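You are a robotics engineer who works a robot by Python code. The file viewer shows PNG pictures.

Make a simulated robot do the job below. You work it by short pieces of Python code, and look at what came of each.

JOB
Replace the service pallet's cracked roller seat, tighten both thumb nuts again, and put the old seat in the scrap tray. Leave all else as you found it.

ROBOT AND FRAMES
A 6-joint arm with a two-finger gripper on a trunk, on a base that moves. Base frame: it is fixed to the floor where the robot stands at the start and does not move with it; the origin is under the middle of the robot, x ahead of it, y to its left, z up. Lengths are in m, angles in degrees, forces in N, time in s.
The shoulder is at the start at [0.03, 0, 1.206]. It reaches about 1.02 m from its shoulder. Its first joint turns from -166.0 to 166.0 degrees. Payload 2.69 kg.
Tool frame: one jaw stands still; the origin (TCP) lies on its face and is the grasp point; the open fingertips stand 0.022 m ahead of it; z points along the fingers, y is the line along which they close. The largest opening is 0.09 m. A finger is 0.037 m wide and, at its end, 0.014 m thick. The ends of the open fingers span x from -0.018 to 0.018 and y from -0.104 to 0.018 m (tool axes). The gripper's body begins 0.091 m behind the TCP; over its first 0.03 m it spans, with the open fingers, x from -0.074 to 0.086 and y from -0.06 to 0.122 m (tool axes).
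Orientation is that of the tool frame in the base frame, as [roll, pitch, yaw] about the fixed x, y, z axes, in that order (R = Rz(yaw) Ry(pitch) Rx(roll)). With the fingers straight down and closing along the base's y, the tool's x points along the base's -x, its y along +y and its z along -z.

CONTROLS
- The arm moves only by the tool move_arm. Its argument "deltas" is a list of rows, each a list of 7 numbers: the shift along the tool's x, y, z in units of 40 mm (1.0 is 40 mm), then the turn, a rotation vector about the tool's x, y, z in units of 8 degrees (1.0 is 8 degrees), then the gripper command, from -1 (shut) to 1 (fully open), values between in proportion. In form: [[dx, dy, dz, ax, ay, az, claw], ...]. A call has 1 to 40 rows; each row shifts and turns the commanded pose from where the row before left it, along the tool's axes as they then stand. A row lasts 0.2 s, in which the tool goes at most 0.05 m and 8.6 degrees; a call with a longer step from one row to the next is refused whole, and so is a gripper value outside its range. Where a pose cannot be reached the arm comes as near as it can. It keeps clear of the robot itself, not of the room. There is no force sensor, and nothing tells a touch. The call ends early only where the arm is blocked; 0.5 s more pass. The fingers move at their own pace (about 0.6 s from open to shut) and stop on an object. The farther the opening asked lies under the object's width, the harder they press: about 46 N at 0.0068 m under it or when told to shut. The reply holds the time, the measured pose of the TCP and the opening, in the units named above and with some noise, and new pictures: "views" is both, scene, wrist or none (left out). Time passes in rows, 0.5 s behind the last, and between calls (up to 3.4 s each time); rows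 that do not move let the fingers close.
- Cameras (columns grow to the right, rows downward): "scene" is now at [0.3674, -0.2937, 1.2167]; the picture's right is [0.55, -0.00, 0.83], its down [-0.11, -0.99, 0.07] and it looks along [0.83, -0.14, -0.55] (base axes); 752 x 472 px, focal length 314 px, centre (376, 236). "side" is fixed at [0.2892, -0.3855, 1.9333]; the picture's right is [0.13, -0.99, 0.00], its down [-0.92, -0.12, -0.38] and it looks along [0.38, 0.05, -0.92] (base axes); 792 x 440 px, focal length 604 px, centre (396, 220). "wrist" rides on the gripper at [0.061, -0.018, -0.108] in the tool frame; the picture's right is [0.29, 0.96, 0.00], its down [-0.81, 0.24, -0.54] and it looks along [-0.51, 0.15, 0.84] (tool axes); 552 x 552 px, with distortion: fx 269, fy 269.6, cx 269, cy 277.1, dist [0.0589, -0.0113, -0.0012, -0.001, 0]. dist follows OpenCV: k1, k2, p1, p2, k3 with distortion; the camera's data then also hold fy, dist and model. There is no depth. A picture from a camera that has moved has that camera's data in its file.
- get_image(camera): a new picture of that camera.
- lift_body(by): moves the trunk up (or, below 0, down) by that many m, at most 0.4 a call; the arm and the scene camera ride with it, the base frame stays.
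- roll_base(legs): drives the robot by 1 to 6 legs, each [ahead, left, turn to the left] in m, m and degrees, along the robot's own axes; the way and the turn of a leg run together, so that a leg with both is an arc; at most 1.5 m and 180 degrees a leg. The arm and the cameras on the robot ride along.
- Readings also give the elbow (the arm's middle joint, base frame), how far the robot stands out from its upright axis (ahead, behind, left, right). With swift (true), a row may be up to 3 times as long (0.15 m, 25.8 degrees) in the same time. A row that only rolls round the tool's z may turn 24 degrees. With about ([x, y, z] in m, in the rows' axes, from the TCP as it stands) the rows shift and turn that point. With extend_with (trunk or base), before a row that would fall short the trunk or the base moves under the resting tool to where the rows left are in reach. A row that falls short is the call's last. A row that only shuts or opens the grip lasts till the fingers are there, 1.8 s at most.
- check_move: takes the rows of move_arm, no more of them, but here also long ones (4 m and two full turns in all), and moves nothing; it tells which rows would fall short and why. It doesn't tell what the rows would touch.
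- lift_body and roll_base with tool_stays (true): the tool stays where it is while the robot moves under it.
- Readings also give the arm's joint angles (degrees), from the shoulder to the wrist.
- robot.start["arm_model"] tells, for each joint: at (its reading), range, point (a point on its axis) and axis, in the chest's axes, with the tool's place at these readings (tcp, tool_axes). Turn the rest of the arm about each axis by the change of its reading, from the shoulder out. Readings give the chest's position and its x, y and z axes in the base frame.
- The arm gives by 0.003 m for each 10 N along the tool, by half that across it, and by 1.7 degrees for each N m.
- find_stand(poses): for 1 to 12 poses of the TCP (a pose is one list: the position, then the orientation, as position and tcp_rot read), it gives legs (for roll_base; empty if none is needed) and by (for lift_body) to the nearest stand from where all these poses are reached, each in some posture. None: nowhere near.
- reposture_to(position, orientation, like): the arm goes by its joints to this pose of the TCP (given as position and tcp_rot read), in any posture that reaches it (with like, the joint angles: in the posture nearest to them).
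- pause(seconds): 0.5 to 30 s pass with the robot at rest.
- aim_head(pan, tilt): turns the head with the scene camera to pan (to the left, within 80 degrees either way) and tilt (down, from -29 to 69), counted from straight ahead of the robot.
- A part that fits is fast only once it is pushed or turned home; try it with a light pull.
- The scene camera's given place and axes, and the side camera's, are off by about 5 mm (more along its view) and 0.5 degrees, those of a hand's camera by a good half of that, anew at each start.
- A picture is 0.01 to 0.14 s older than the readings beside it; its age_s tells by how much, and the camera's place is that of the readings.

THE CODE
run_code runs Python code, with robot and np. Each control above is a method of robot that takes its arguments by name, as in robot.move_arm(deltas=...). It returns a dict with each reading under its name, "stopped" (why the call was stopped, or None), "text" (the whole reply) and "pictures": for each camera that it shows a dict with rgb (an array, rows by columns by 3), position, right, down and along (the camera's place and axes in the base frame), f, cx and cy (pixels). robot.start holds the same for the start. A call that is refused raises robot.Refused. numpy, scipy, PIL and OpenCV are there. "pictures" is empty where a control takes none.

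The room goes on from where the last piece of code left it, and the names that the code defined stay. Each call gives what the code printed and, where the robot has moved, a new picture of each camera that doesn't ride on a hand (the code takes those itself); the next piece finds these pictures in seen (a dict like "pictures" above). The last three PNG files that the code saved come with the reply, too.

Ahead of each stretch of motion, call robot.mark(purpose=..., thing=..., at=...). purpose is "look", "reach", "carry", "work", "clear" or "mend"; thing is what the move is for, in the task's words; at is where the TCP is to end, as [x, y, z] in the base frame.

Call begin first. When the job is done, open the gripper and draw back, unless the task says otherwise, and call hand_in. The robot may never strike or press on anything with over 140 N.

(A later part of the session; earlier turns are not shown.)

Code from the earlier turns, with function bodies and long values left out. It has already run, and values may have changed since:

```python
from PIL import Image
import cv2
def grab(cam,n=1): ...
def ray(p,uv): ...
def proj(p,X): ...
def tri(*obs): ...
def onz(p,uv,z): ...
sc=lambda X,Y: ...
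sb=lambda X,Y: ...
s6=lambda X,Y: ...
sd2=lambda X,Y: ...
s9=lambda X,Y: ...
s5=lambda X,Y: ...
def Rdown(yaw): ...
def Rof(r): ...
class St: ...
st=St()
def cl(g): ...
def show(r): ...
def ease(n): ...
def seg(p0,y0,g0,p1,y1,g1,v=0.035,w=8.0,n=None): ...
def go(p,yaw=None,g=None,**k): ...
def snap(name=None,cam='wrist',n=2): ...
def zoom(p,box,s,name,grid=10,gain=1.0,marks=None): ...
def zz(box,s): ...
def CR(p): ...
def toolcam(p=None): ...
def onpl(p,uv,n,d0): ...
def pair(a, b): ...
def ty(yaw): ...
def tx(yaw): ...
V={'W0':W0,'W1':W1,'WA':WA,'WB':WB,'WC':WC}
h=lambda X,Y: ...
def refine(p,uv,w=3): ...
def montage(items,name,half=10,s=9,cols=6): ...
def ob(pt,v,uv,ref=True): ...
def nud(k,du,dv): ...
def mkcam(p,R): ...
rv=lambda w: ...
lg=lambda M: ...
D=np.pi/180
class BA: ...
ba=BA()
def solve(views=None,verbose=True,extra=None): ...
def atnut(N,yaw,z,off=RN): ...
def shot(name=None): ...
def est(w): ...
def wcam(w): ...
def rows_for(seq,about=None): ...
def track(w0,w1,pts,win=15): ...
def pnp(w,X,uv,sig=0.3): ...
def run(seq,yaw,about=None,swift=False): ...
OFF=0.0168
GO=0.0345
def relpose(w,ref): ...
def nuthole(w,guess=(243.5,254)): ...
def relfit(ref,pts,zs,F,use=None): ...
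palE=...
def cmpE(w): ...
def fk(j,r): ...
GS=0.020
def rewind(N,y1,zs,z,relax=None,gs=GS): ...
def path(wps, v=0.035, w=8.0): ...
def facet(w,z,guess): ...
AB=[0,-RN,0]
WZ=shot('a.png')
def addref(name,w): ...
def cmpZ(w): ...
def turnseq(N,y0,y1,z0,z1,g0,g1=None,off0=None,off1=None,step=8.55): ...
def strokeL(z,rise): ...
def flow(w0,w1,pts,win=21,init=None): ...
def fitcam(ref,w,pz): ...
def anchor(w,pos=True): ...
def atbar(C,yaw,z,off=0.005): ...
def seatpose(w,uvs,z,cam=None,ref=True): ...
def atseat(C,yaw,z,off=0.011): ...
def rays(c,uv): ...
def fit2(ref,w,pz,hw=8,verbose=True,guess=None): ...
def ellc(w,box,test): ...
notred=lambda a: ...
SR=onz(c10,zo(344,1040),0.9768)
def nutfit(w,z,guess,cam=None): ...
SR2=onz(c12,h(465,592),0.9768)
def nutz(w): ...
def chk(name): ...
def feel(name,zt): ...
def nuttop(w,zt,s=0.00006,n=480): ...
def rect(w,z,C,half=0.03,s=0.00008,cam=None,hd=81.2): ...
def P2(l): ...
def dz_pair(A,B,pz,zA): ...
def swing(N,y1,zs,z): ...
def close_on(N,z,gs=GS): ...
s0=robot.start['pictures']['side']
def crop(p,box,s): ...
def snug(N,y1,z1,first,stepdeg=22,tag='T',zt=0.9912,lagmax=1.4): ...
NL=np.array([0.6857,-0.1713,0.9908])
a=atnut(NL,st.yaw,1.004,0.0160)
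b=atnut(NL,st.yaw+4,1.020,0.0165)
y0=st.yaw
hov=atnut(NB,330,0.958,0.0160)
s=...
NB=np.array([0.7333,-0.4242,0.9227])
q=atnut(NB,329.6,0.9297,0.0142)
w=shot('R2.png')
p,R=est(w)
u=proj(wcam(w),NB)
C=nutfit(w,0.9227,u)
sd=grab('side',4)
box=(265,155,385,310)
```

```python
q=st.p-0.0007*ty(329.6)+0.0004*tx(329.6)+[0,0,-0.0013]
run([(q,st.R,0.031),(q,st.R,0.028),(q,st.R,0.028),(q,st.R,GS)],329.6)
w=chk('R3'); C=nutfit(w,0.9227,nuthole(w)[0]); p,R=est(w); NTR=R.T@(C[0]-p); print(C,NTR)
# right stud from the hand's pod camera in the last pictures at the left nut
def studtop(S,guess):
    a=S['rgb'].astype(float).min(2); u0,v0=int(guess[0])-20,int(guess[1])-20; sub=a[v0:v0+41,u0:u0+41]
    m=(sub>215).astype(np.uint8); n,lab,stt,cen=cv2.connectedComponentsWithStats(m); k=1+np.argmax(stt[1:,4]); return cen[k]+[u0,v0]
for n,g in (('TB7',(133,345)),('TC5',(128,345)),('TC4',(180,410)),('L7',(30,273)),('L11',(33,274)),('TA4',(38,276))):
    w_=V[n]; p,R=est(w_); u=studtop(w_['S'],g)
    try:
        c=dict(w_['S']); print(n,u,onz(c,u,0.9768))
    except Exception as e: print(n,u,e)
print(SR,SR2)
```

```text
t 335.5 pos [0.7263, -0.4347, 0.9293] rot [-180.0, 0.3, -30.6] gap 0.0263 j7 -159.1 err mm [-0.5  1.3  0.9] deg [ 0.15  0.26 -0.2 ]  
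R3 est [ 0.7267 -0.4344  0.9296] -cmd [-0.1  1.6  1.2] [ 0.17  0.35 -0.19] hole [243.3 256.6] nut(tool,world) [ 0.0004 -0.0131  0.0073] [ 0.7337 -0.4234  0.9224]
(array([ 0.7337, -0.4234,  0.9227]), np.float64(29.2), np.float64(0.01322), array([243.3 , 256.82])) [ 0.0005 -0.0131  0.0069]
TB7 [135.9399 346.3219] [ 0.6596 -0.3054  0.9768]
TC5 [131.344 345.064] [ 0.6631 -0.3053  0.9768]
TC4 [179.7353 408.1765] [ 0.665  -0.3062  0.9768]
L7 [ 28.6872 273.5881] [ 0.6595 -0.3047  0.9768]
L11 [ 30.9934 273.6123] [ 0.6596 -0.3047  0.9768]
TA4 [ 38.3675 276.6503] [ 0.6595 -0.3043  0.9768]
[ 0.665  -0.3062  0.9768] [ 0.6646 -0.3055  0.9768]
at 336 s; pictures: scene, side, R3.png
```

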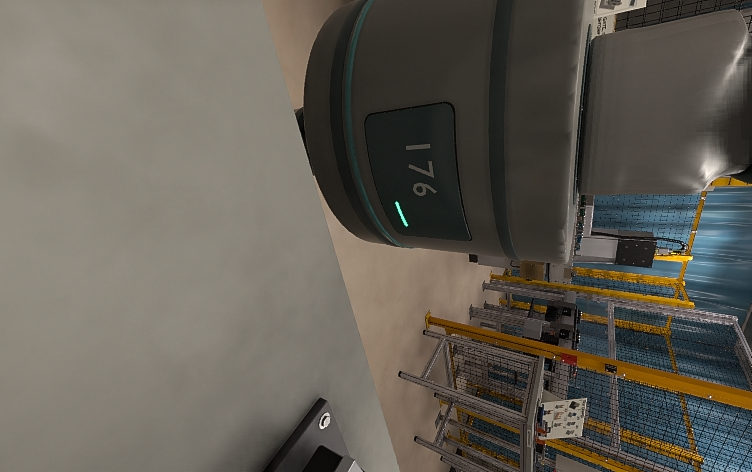

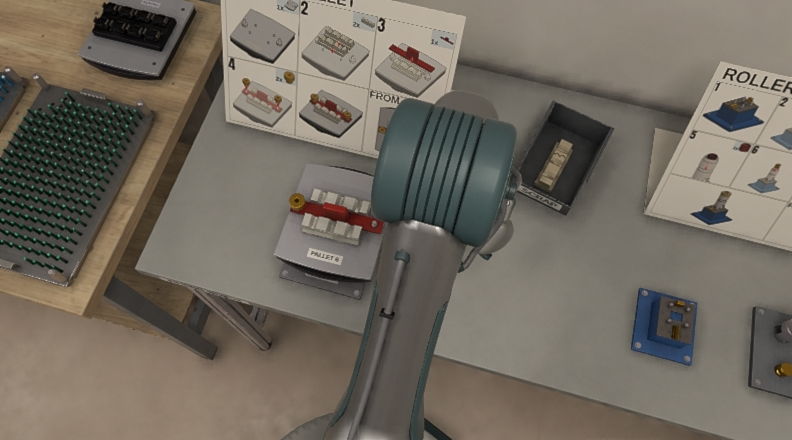

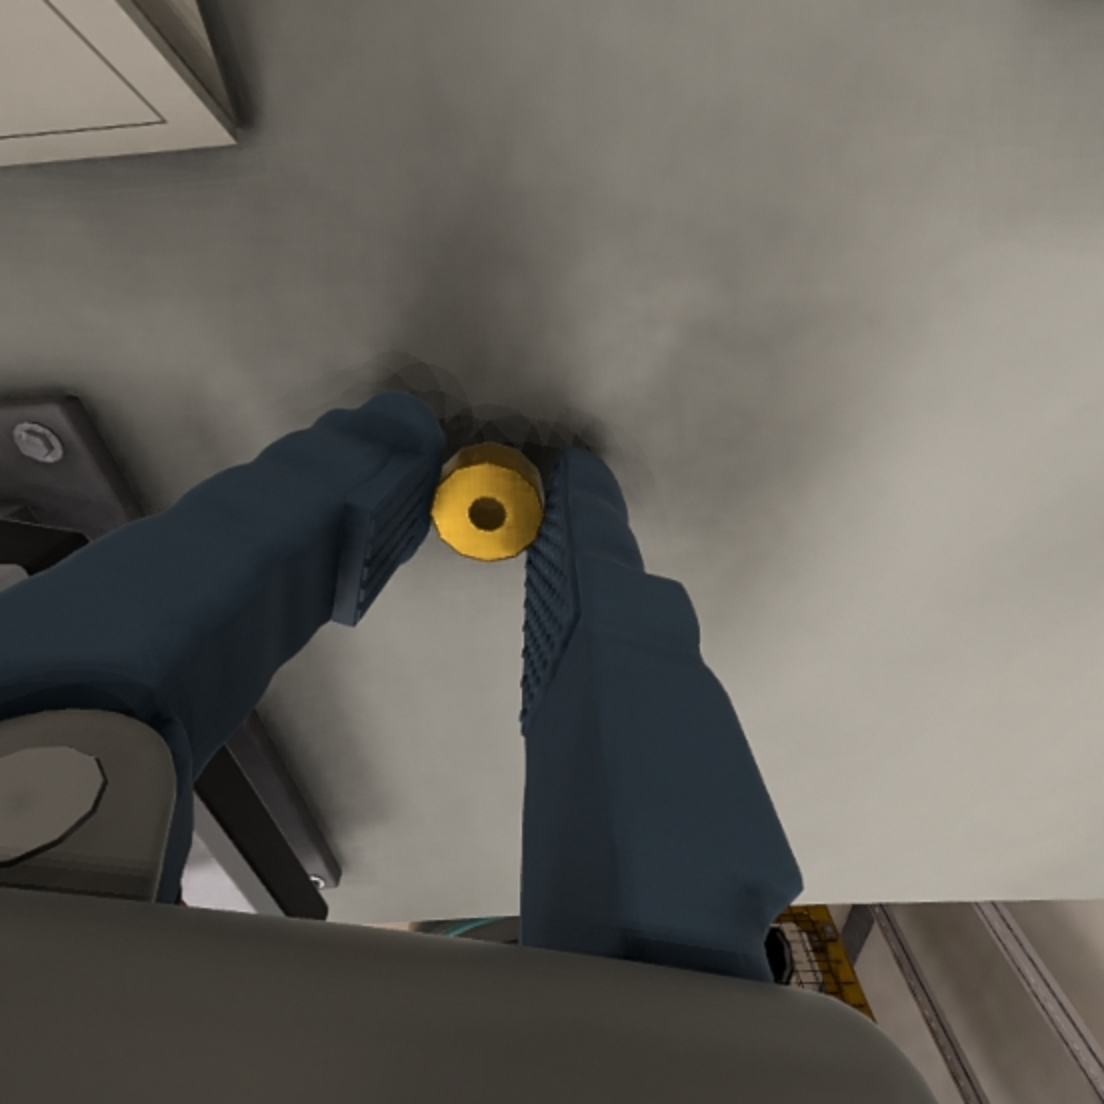

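```python
anchor(w); NR=np.array([0.6666,-0.3060,0.9908]); hov=atnut(NR,352,1.0205,0.0131)
robot.mark(purpose='carry',thing='right thumb nut',at=[float(x) for x in atnut(NR,352,1.004)])
p0=st.p.copy()
s=path([(p0+[0,0,0.03],331,GS,0.025),((0.712,-0.408,1.012),338,GS),((0.682,-0.350,1.027),347,GS),(hov,352,GS,0.02)],v=0.035,w=8)
run(s,352)
w=chk('R4'); p,R=est(w); c=wcam(w); print('nut top',p+R@NTR,'bottom',p+R@(NTR+[0,0,0.024]))
S=np.array([NR[0],NR[1],0.9667]); print(proj(c,S))
zoom(w,(190,180,310,300),8,'z.png',marks=[proj(c,S)])
```

```text
t 337.9 pos [0.6635, -0.3201, 1.0205] rot [-179.7, 0.1, -7.9] gap 0.0258 j7 -168.7 err mm [-1.3 -1.1  0. ] deg [0.31 0.06 0.1 ]  
R4 est [ 0.6642 -0.3197  1.0211] -cmd [-0.5 -0.8  0.6] [0.27 0.05 0.08] hole [243.43 256.41] nut(tool,world) [ 0.0004 -0.013   0.0075] [ 0.6664 -0.3069  1.0137]
nut top [ 0.6665 -0.3068  1.0142] bottom [ 0.6665 -0.3067  0.9902]
[248.1393 220.6051]
at 338 s; pictures: scene, side, R4.png, z.png
```

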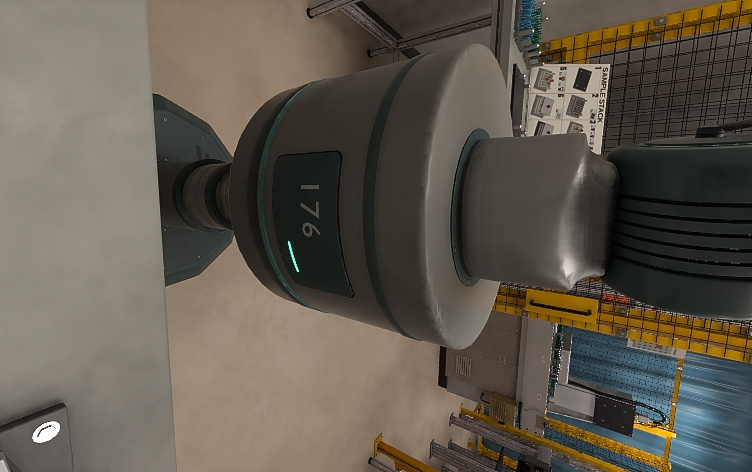

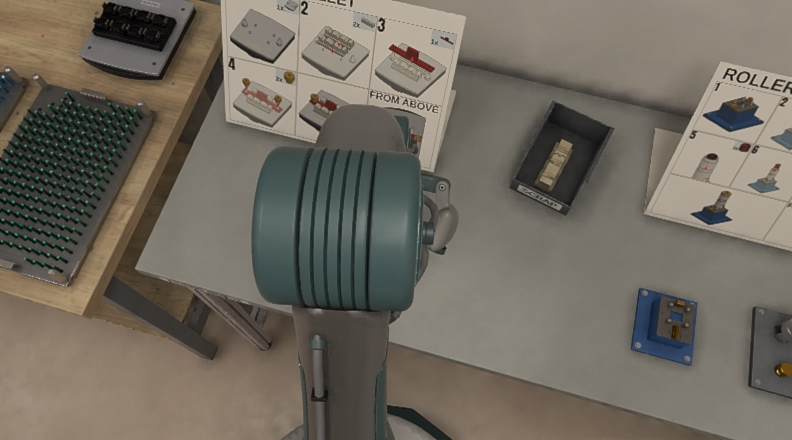

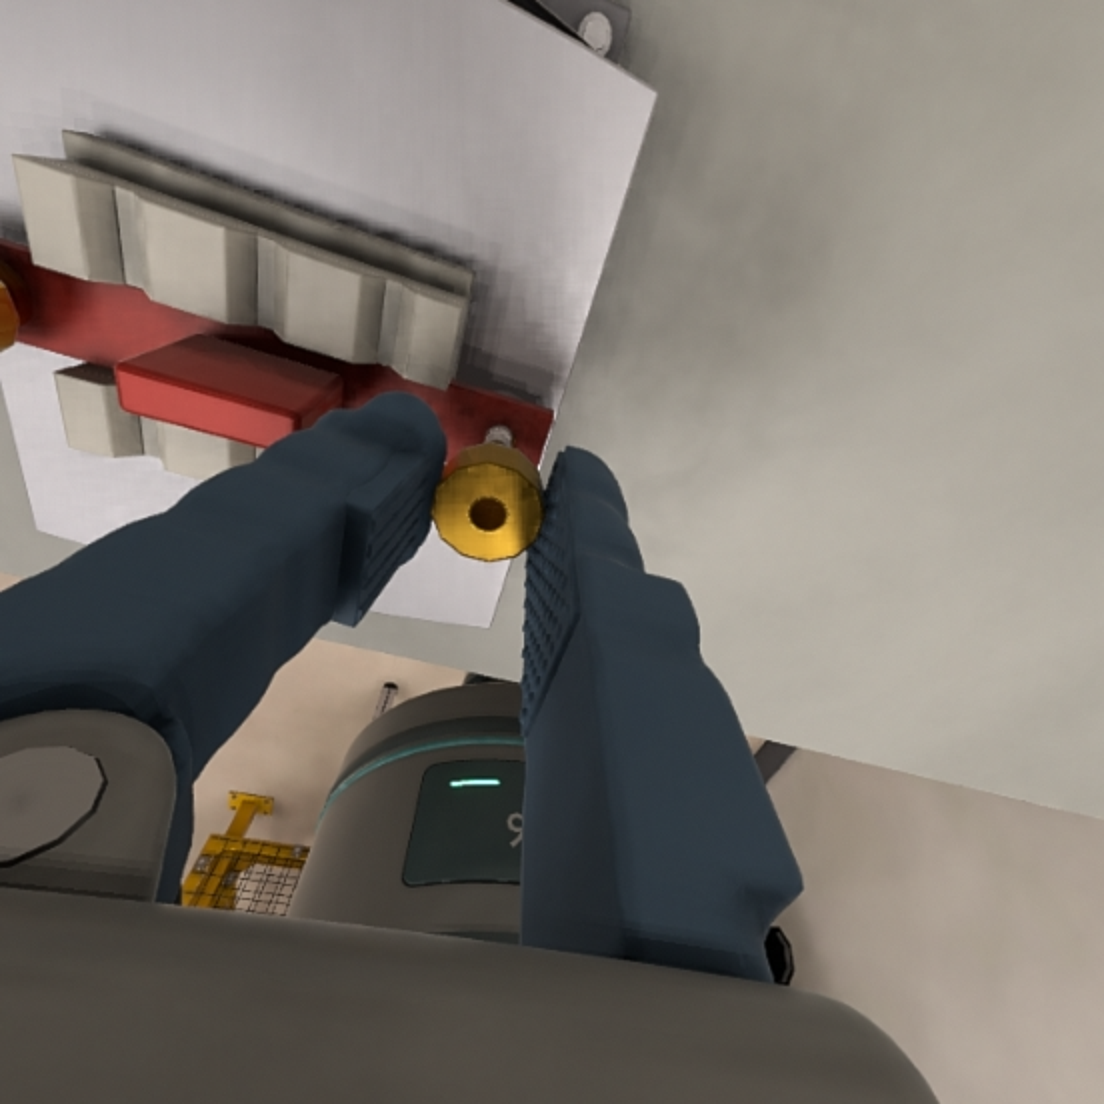

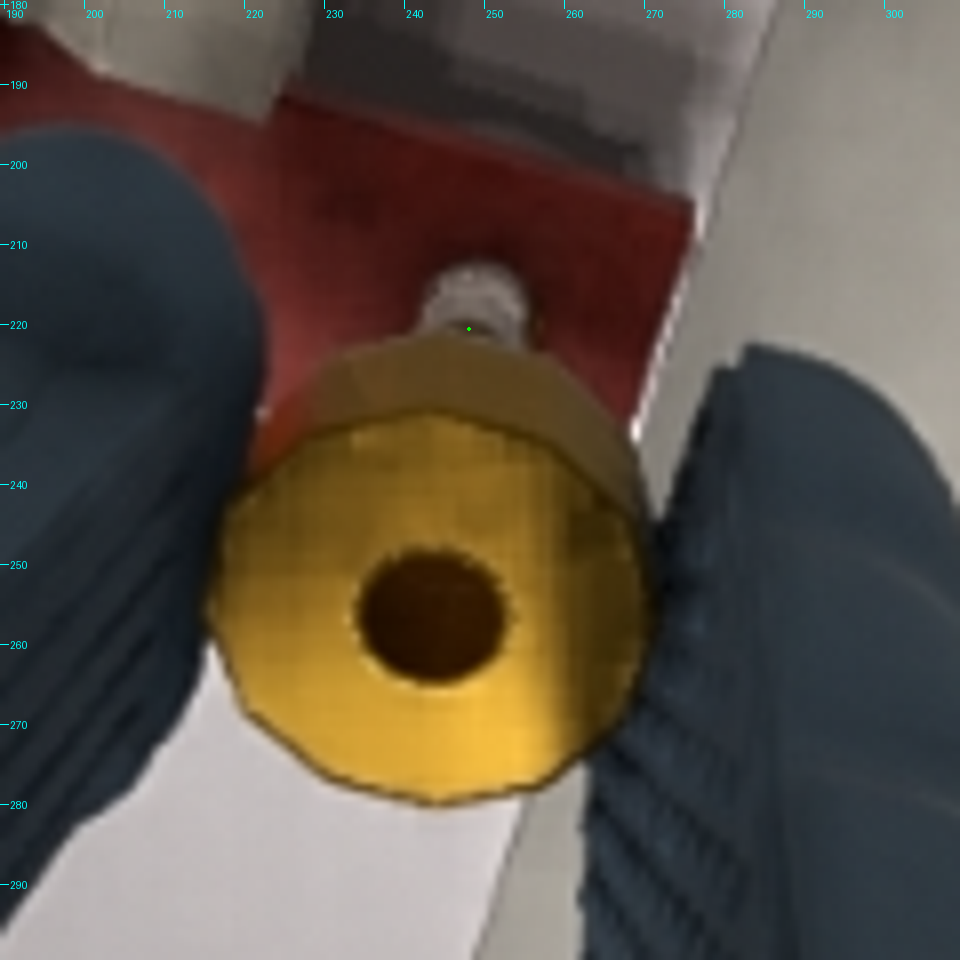

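```python
w=V['R4']; c=wcam(w); p,R=est(w); Sx=onz(c,(249.0,218.6),0.9667); print(Sx, 'shift mm',((Sx-(p+R@(NTR+[0,0,0.024])))*1000).round(2))
th=np.arange(0,360,20)*D
def ring(c,C,r): return proj(c,C+r*np.c_[np.cos(th),np.sin(th),0*th])
zoom(w,(232,202,268,232),22,'z.png',grid=5,gain=1.6,marks=ring(c,Sx,0.004))
cl5=wcam(V['L5']); zoom(V['L5'],(232,202,268,232),22,'y.png',grid=5,gain=1.6,marks=ring(cl5,np.array([0.6858,-0.1725,0.9667]),0.004))
pp,RR=fit2('WE',w,palE); 
pE,RE=ba.poses['WE']; print('WE nut',nutfit(V['WE'],0.993,nuthole(V['WE'])[0],cam=ba.cam['WE']),pE, 'nut bottom in WE frame',pp+RR@(NTR+[0,0,0.024]))
```

```text
[ 0.668  -0.3064  0.9667] shift mm [  1.52   0.33 -23.51]
n 7 of 11 d mm [-2.   -0.11 18.44] deg [ 0.42 -0.24 -0.86] med res 0.23 max 1.62
WE nut (array([ 0.6661, -0.3062,  0.993 ]), np.float64(13.3), np.float64(0.01314), array([243.6 , 253.58])) [ 0.664  -0.3191  1.0034] nut bottom in WE frame [ 0.6644 -0.3063  0.9909]
at 338 s; pictures: z.png, y.png
```

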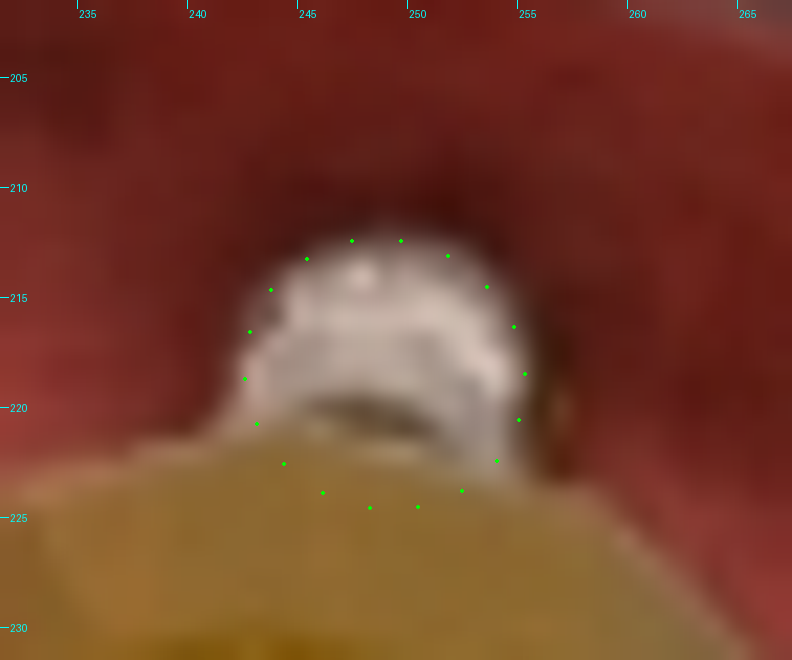

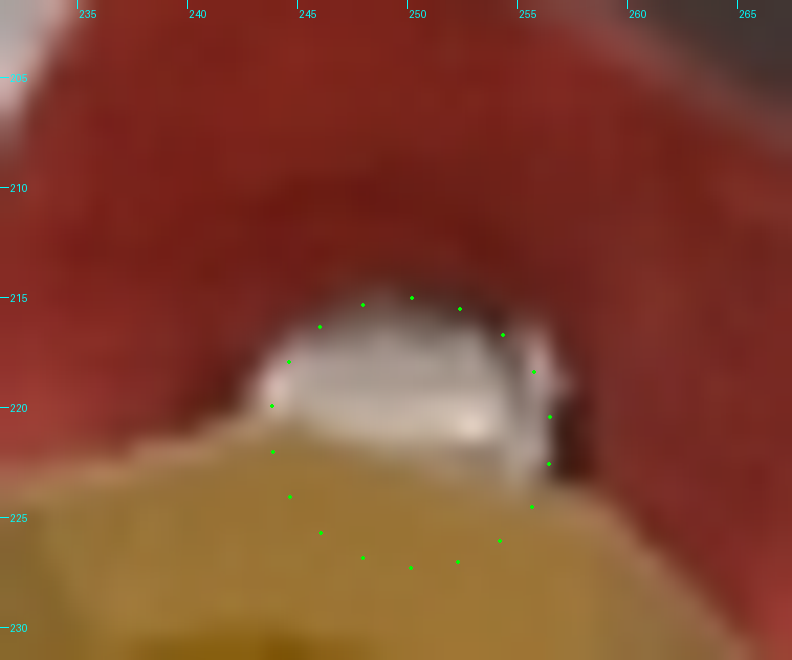

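```python
tgt=np.array([st.p[0]+0.0016,st.p[1]+0.0003,1.0030])
robot.mark(purpose='carry',thing='right thumb nut',at=[float(x) for x in tgt])
a=tgt.copy(); a[2]=1.0115
s=[(st.p+(a-st.p)*f,st.R,GS) for f in (0.35,0.75,1.0)]+[(a+(tgt-a)*f,st.R,GS) for f in (0.3,0.6,0.85,1.0)]
run(s,352)
w=chk('R5'); p,R=est(w); print('nut top',p+R@NTR)
pp,RR=fit2('WE',w,palE); print('nut top in WE frame',pp+RR@NTR)
```

```text
t 339.5 pos [0.6654, -0.3202, 1.0033] rot [-179.9, -0.1, -8.1] gap 0.0258 j7 -168.3 err mm [-1.  -1.5  0.3] deg [ 0.09 -0.11 -0.1 ]  
R5 est [ 0.6656 -0.3189  1.0035] -cmd [-0.8 -0.2  0.5] [ 0.18 -0.02  0.02] hole [243.39 255.95] nut(tool,world) [ 0.0004 -0.0131  0.0079] [ 0.6678 -0.3059  0.9956]
nut top [ 0.6679 -0.306   0.9966]
n 10 of 11 d mm [0.09 0.33 1.02] deg [ 0.44 -0.45 -0.65] med res 0.16 max 3.77
nut top in WE frame [ 0.6665 -0.3059  0.9975]
at 339 s; pictures: scene, side, R5.png
```

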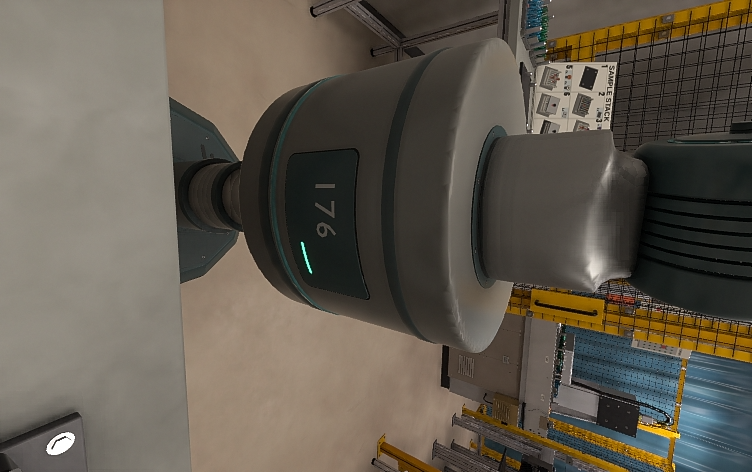

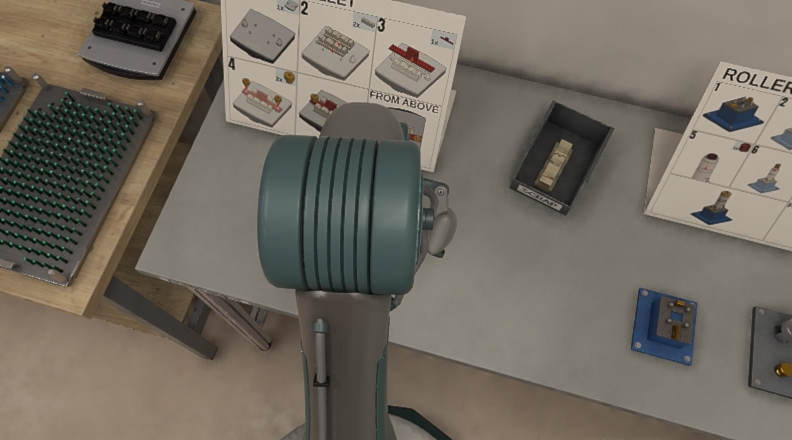

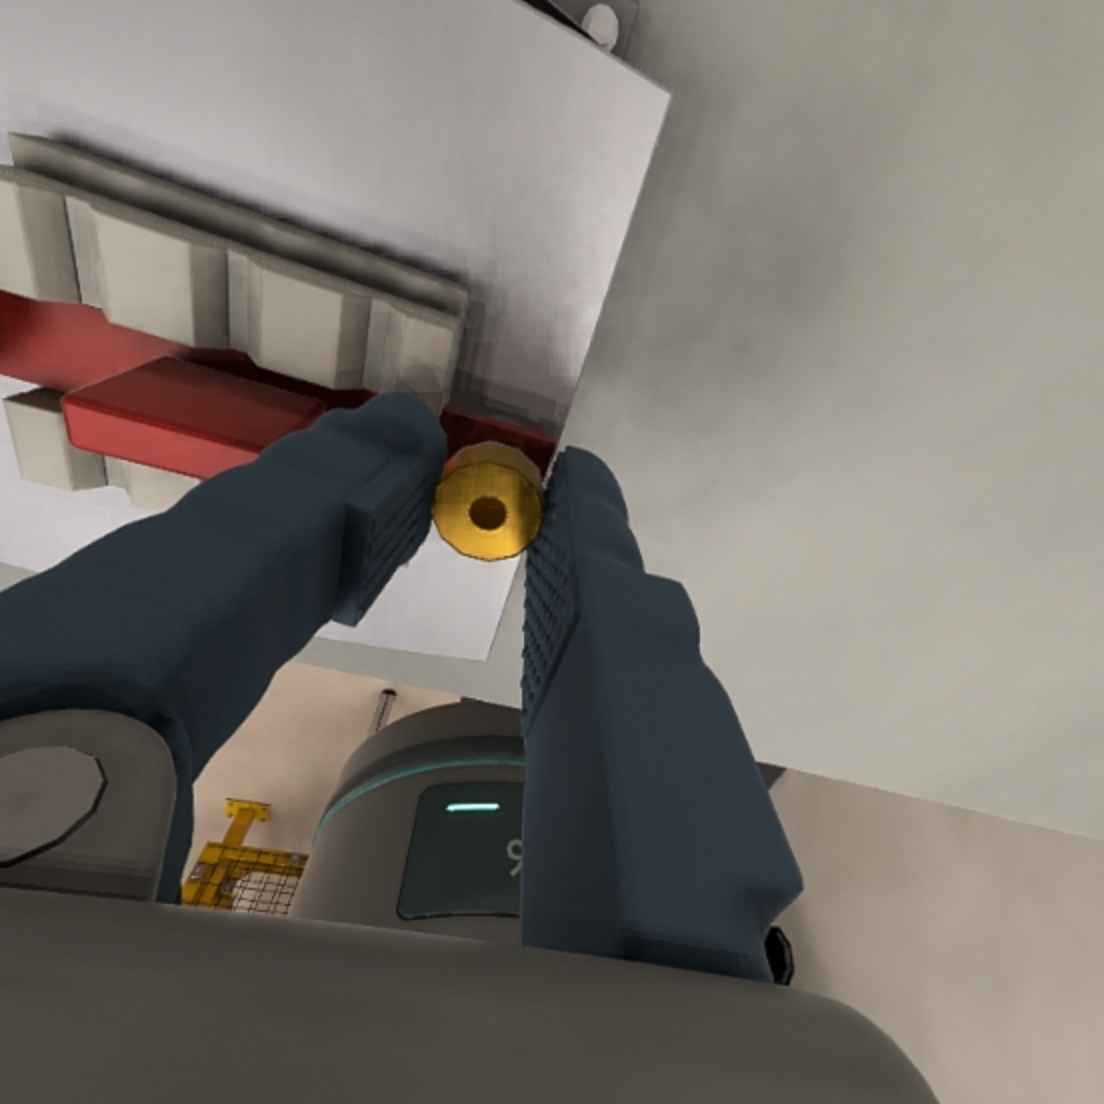

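```python
NR=np.array([0.6679,-0.3059,0.9908])
robot.mark(purpose='work',thing='right thumb nut',at=[float(x) for x in atnut(NR,22,1.0020)])
run(turnseq(NR,352,22,1.0020,1.0008,GS),22,AB)
w=chk('R6'); p,R=est(w); print('nut top',p+R@NTR)
```

```text
t 347.8 pos [0.6719, -0.3187, 1.0035] rot [-180.0, -0.2, 22.2] gap 0.0258 j7 161.7 err mm [-0.9 -0.7  2.7] deg [ 0.08 -0.19  0.2 ]  
R6 est [ 0.6718 -0.3185  1.0029] -cmd [-0.9 -0.6  2.1] [ 0.12 -0.1   0.16] hole [243.58 255.98] nut(tool,world) [ 0.0004 -0.013   0.0079] [ 0.6673 -0.3063  0.995 ]
nut top [ 0.6674 -0.3062  0.996 ]
at 348 s; pictures: scene, side, R6.png
```

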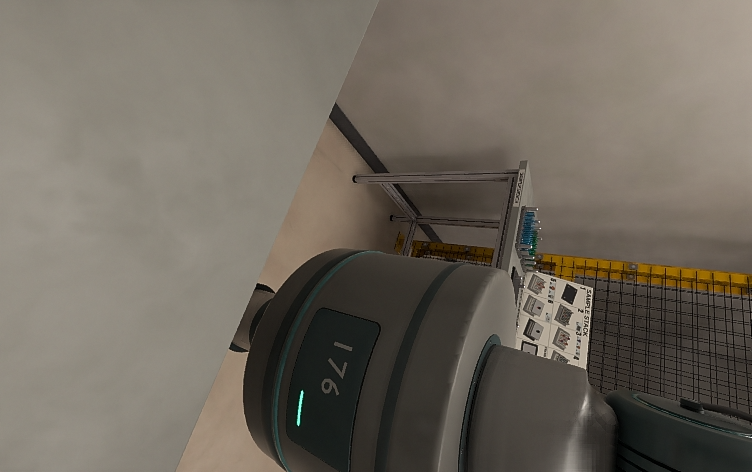

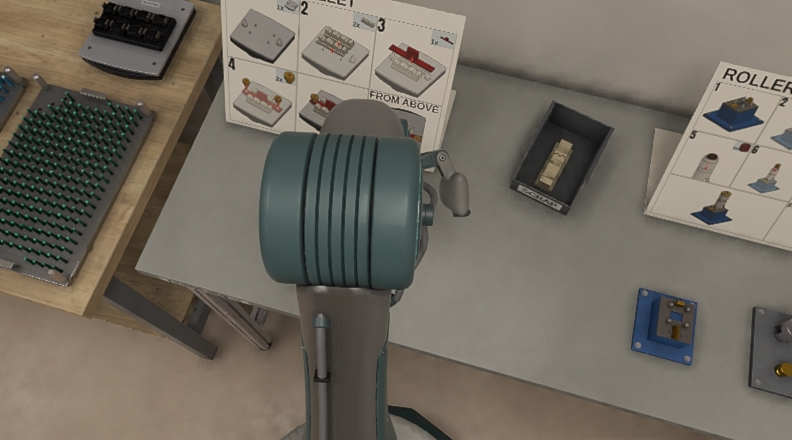

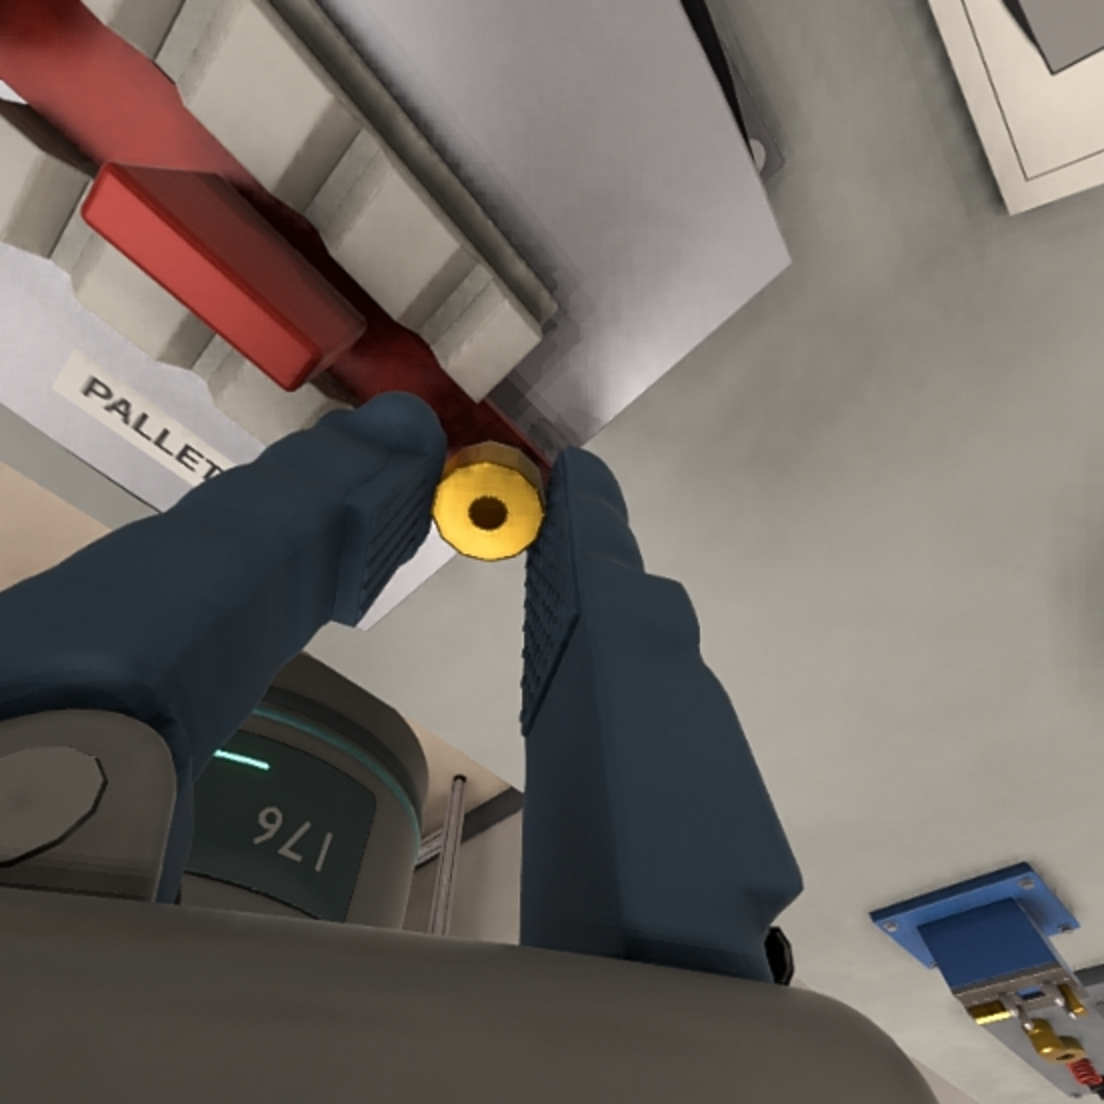

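```python
st.p[2]=1.0026
robot.mark(purpose='work',thing='right thumb nut',at=[float(x) for x in atnut(NR,352,1.0028)])
r=rewind(NR,352,1.0030,1.0026)
w=chk('R7')
pR5=P2([(671,95,.9505),(466,290,.958),(462,320,.977),(372,298,.972),(230,252,.972),(68,198,.972),(362,388,.977),(228,345,.977),(80,300,.977),(68,400,1.0025),(72,445,1.0025),(487,659,.9505),(8,402,.977),(22,480,.977),(163,358,.9667)])
dz_pair('R5','R7',pR5,0.9966)
```

```text
t 353.9 pos [0.6651, -0.3197, 1.0012] rot [-180.0, 0.3, -7.9] gap 0.0258 j7 -168.1 err mm [-1.  -0.9 -1.4] deg [0.04 0.3  0.1 ]  
R7 est [ 0.665  -0.3187  1.0019] -cmd [-1.1  0.  -0.7] [0.03 0.3  0.14] hole [243.31 256.01] nut(tool,world) [ 0.0004 -0.0131  0.0078] [ 0.6671 -0.3058  0.994 ]
n 15 of 15 d mm [-0.14 -0.   -1.5 ] deg [-0.13  0.25  0.25] med res 0.1 max 0.33
R5 R7 dz mm (rim) -1.09 side [0.   0.02] (hole) -1.06
at 354 s; pictures: scene, side, R7.png
```

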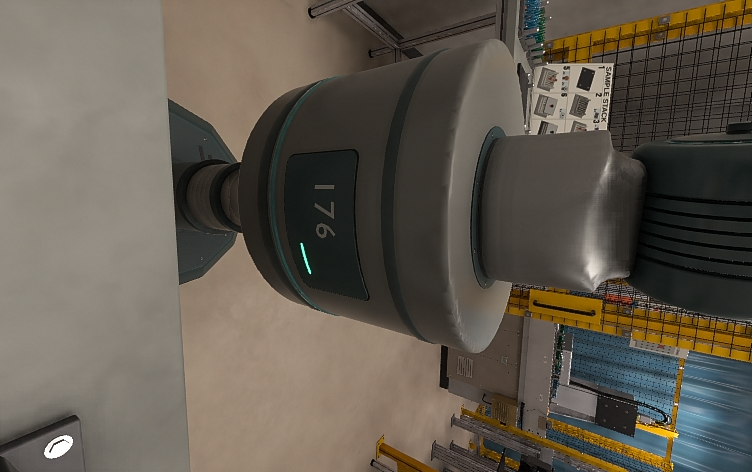

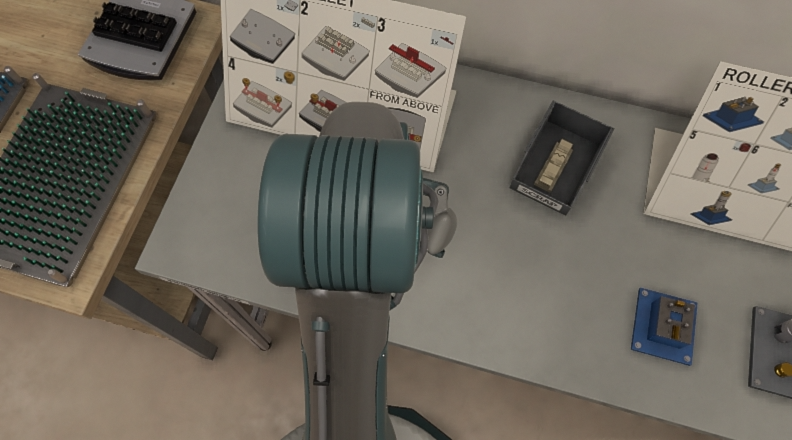

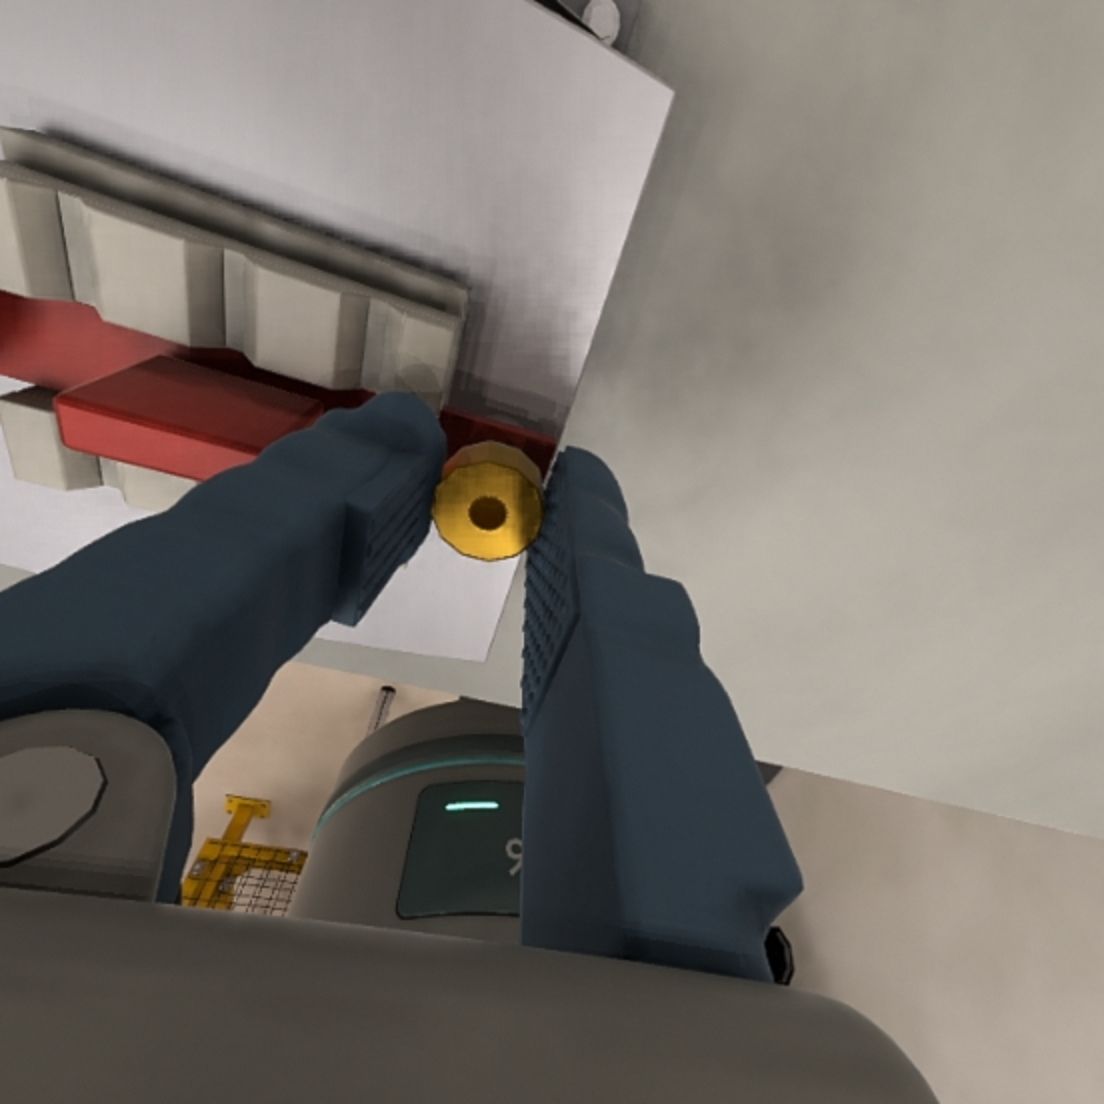

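```python
NR=np.array([0.6680,-0.3059,0.9908])
robot.mark(purpose='work',thing='right thumb nut',at=[float(x) for x in atnut(NR,22,1.0010)])
run(turnseq(NR,352,22,1.0026,1.0016,GS),22,AB)
w=chk('R8')
def swing2(N,y1,zs,z):
    y0=st.yaw; s=[(st.p,st.R,GO),(atnut(N,y0,zs,OFF),Rdown(y0),GO)]+turnseq(N,y0,y1,zs,zs,GO,off0=OFF,step=18)+[(atnut(N,y1,z,0.0145),Rdown(y1),GO)]
    return run(s,y1,[0,-OFF,0],swift=True)
if abs(est(w)[0][2]-st.p[2])<0.002 and 0.025<w['r']['finger_gap']<0.027:
    swing2(NR,352,1.0036,1.0028); w=chk('R9'); print(nutfit(w,0.9938,nuthole(w)[0]))
```

```text
t 362.3 pos [0.672, -0.3195, 1.0002] rot [179.9, -0.2, 22.2] gap 0.0258 j7 162.1 err mm [-0.9 -1.5 -1.4] deg [-0.02 -0.22  0.2 ]  
R8 est [ 0.6716 -0.3187  1.0008] -cmd [-1.2 -0.7 -0.8] [-0.08 -0.19  0.17] hole [243.69 255.95] nut(tool,world) [ 0.0004 -0.0129  0.008 ] [ 0.6671 -0.3065  0.9928]
t 368.1 pos [0.6653, -0.3201, 1.0048] rot [-179.9, 0.1, -7.9] gap 0.0339 j7 -168.8 err mm [-0.7  0.2  2. ] deg [0.11 0.09 0.1 ]  
R9 est [ 0.6646 -0.3206  1.004 ] -cmd [-1.4 -0.4  1.2] [0.18 0.21 0.11] hole [240.56 252.94] nut(tool,world) [ 0.0004 -0.0147  0.0102] [ 0.6669 -0.3061  0.9938]
(array([ 0.6667, -0.3061,  0.9938]), np.float64(22.0), np.float64(0.01326), array([240.48, 253.38]))
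at 368 s; pictures: scene, side, R8.png, R9.png
```

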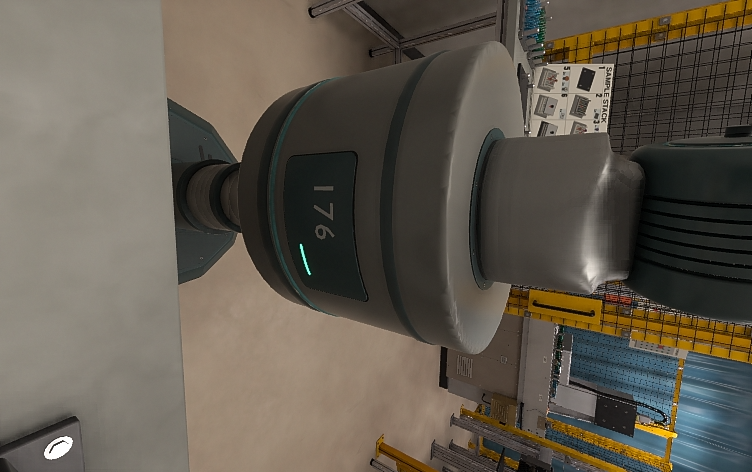

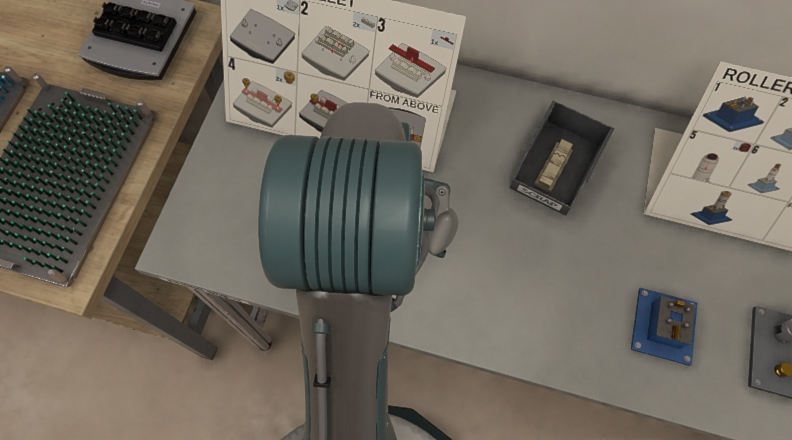

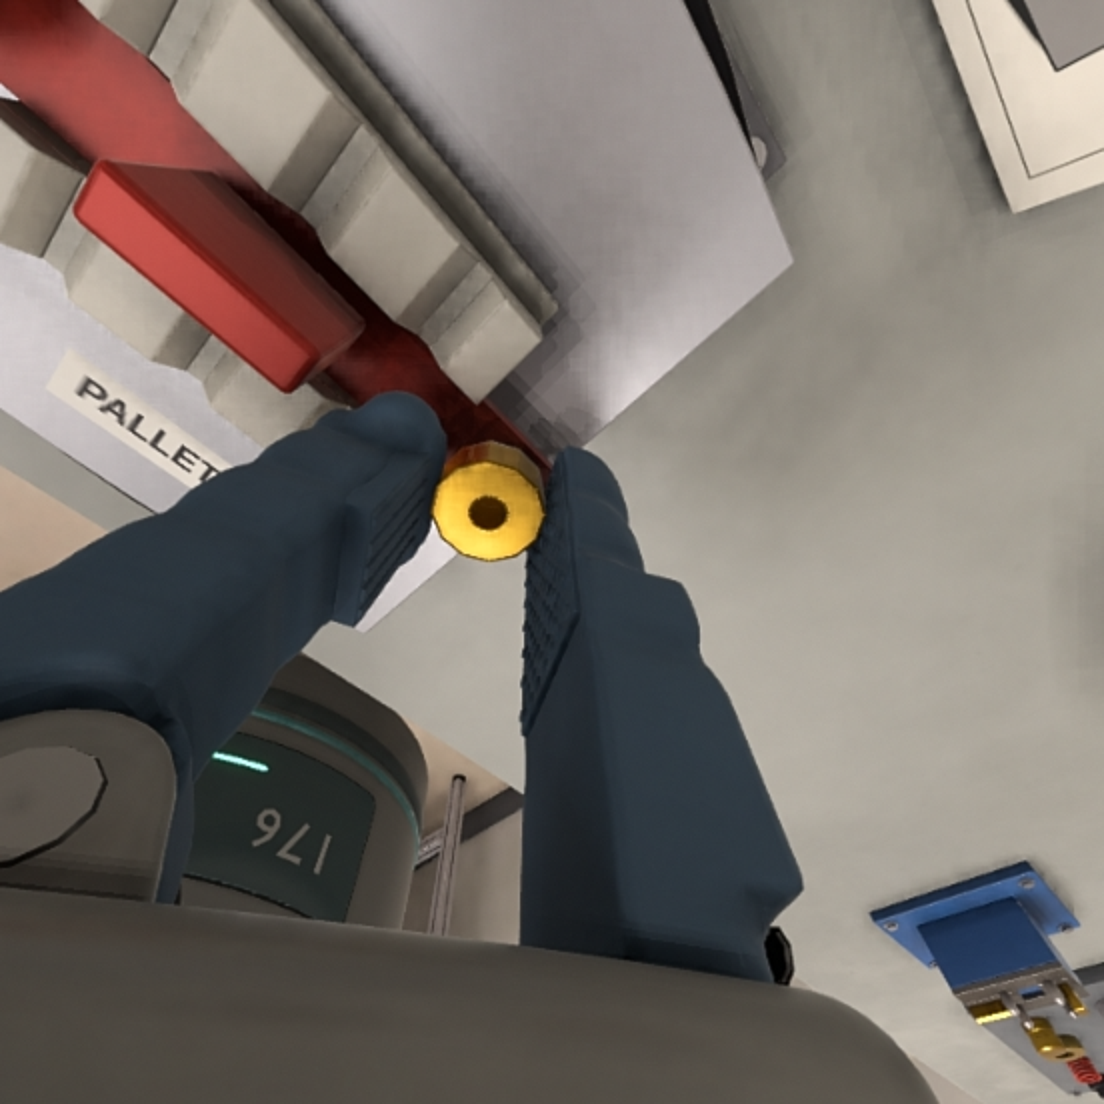

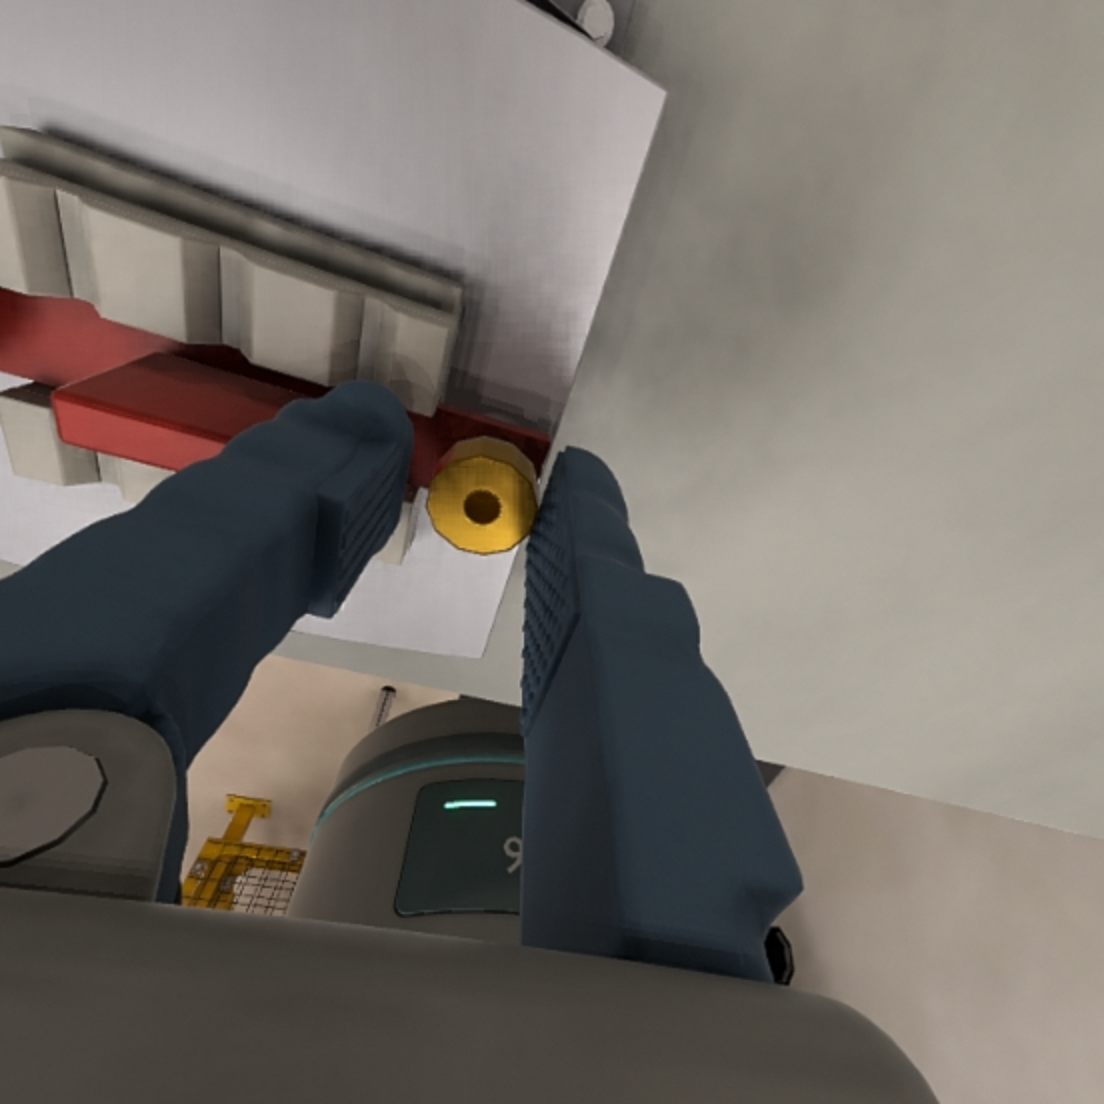

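```python
def cycle(N,tag,zgrip,zend,zswing,znext):
    # heights are true ones; the offset of the commanded pose is taken from the last picture in free air
    off=est(w)[0][2]-st.p[2]
    close_on(N,zgrip-off); w1=chk(tag+'a')
    if not(0.025<w1['r']['finger_gap']<0.027 and nuthole(w1)[0][1]>253.6): print('grip?'); return w1
    run(turnseq(N,352,22,zgrip-off,zend-off,GS),22,AB); w2,lag,slip=feel(tag+'b',zend-0.0085)
    if lag>0.8 or abs(slip)>2: print('resistance'); return w2
    swing2(N,352,zswing-off,znext-off); return chk(tag+'c')
robot.mark(purpose='work',thing='right thumb nut',at=[float(x) for x in atnut(NR,22,1.0009)])
w=cycle(NR,'R10',1.0020,1.0009,1.0026,1.0016); print(nutfit(w,0.9927,nuthole(w)[0])); dz_pair('R5','R10a',pR5,0.9966)
```

```text
t 369.4 pos [0.6666, -0.3187, 1.0022] rot [179.8, -0.2, -7.3] gap 0.026 j7 -168.0 err mm [0.4 0.1 1.4] deg [-0.22 -0.17  0.7 ]  
R10a est [ 0.6655 -0.319   1.0022] -cmd [-0.7 -0.2  1.4] [-0.21 -0.14  0.59] hole [243.44 255.38] nut(tool,world) [ 0.0004 -0.0131  0.0085] [ 0.6676 -0.306   0.9937]
t 377.7 pos [0.672, -0.3184, 0.9999] rot [179.9, -0.3, 22.1] gap 0.026 j7 162.1 err mm [-0.9 -0.4  0.2] deg [ 0.02 -0.32  0.1 ]  
R10b cmd yaw 22 lag 0.15 slip -0.3 gap 0.026 est [ 0.6722 -0.3179  1.0007] hole [243.81 255.4 ] nut [ 0.6676 -0.3058  0.9924]
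t 383.2 pos [0.6649, -0.3212, 1.0023] rot [-179.8, 0.2, -7.3] gap 0.0343 j7 -169.3 err mm [-1.1 -0.9  1.9] deg [0.22 0.17 0.7 ]  
R10c est [ 0.6647 -0.3203  1.0027] -cmd [-1.3 -0.1  2.3] [0.23 0.19 0.63] hole [240.78 252.68] nut(tool,world) [ 0.0004 -0.0146  0.0105] [ 0.6669 -0.3058  0.9922]
(array([ 0.667 , -0.3058,  0.9927]), np.float64(21.4), np.float64(0.01319), array([240.69, 253.02]))
n 15 of 15 d mm [ 0.2  -0.05 -1.54] deg [-0.27 -0.16  0.77] med res 0.13 max 0.48
R5 R10a dz mm (rim) -2.2 side [-0.   -0.04] (hole) -2.26
at 383 s; pictures: scene, side, R10a.png, R10b.png, R10c.png
```

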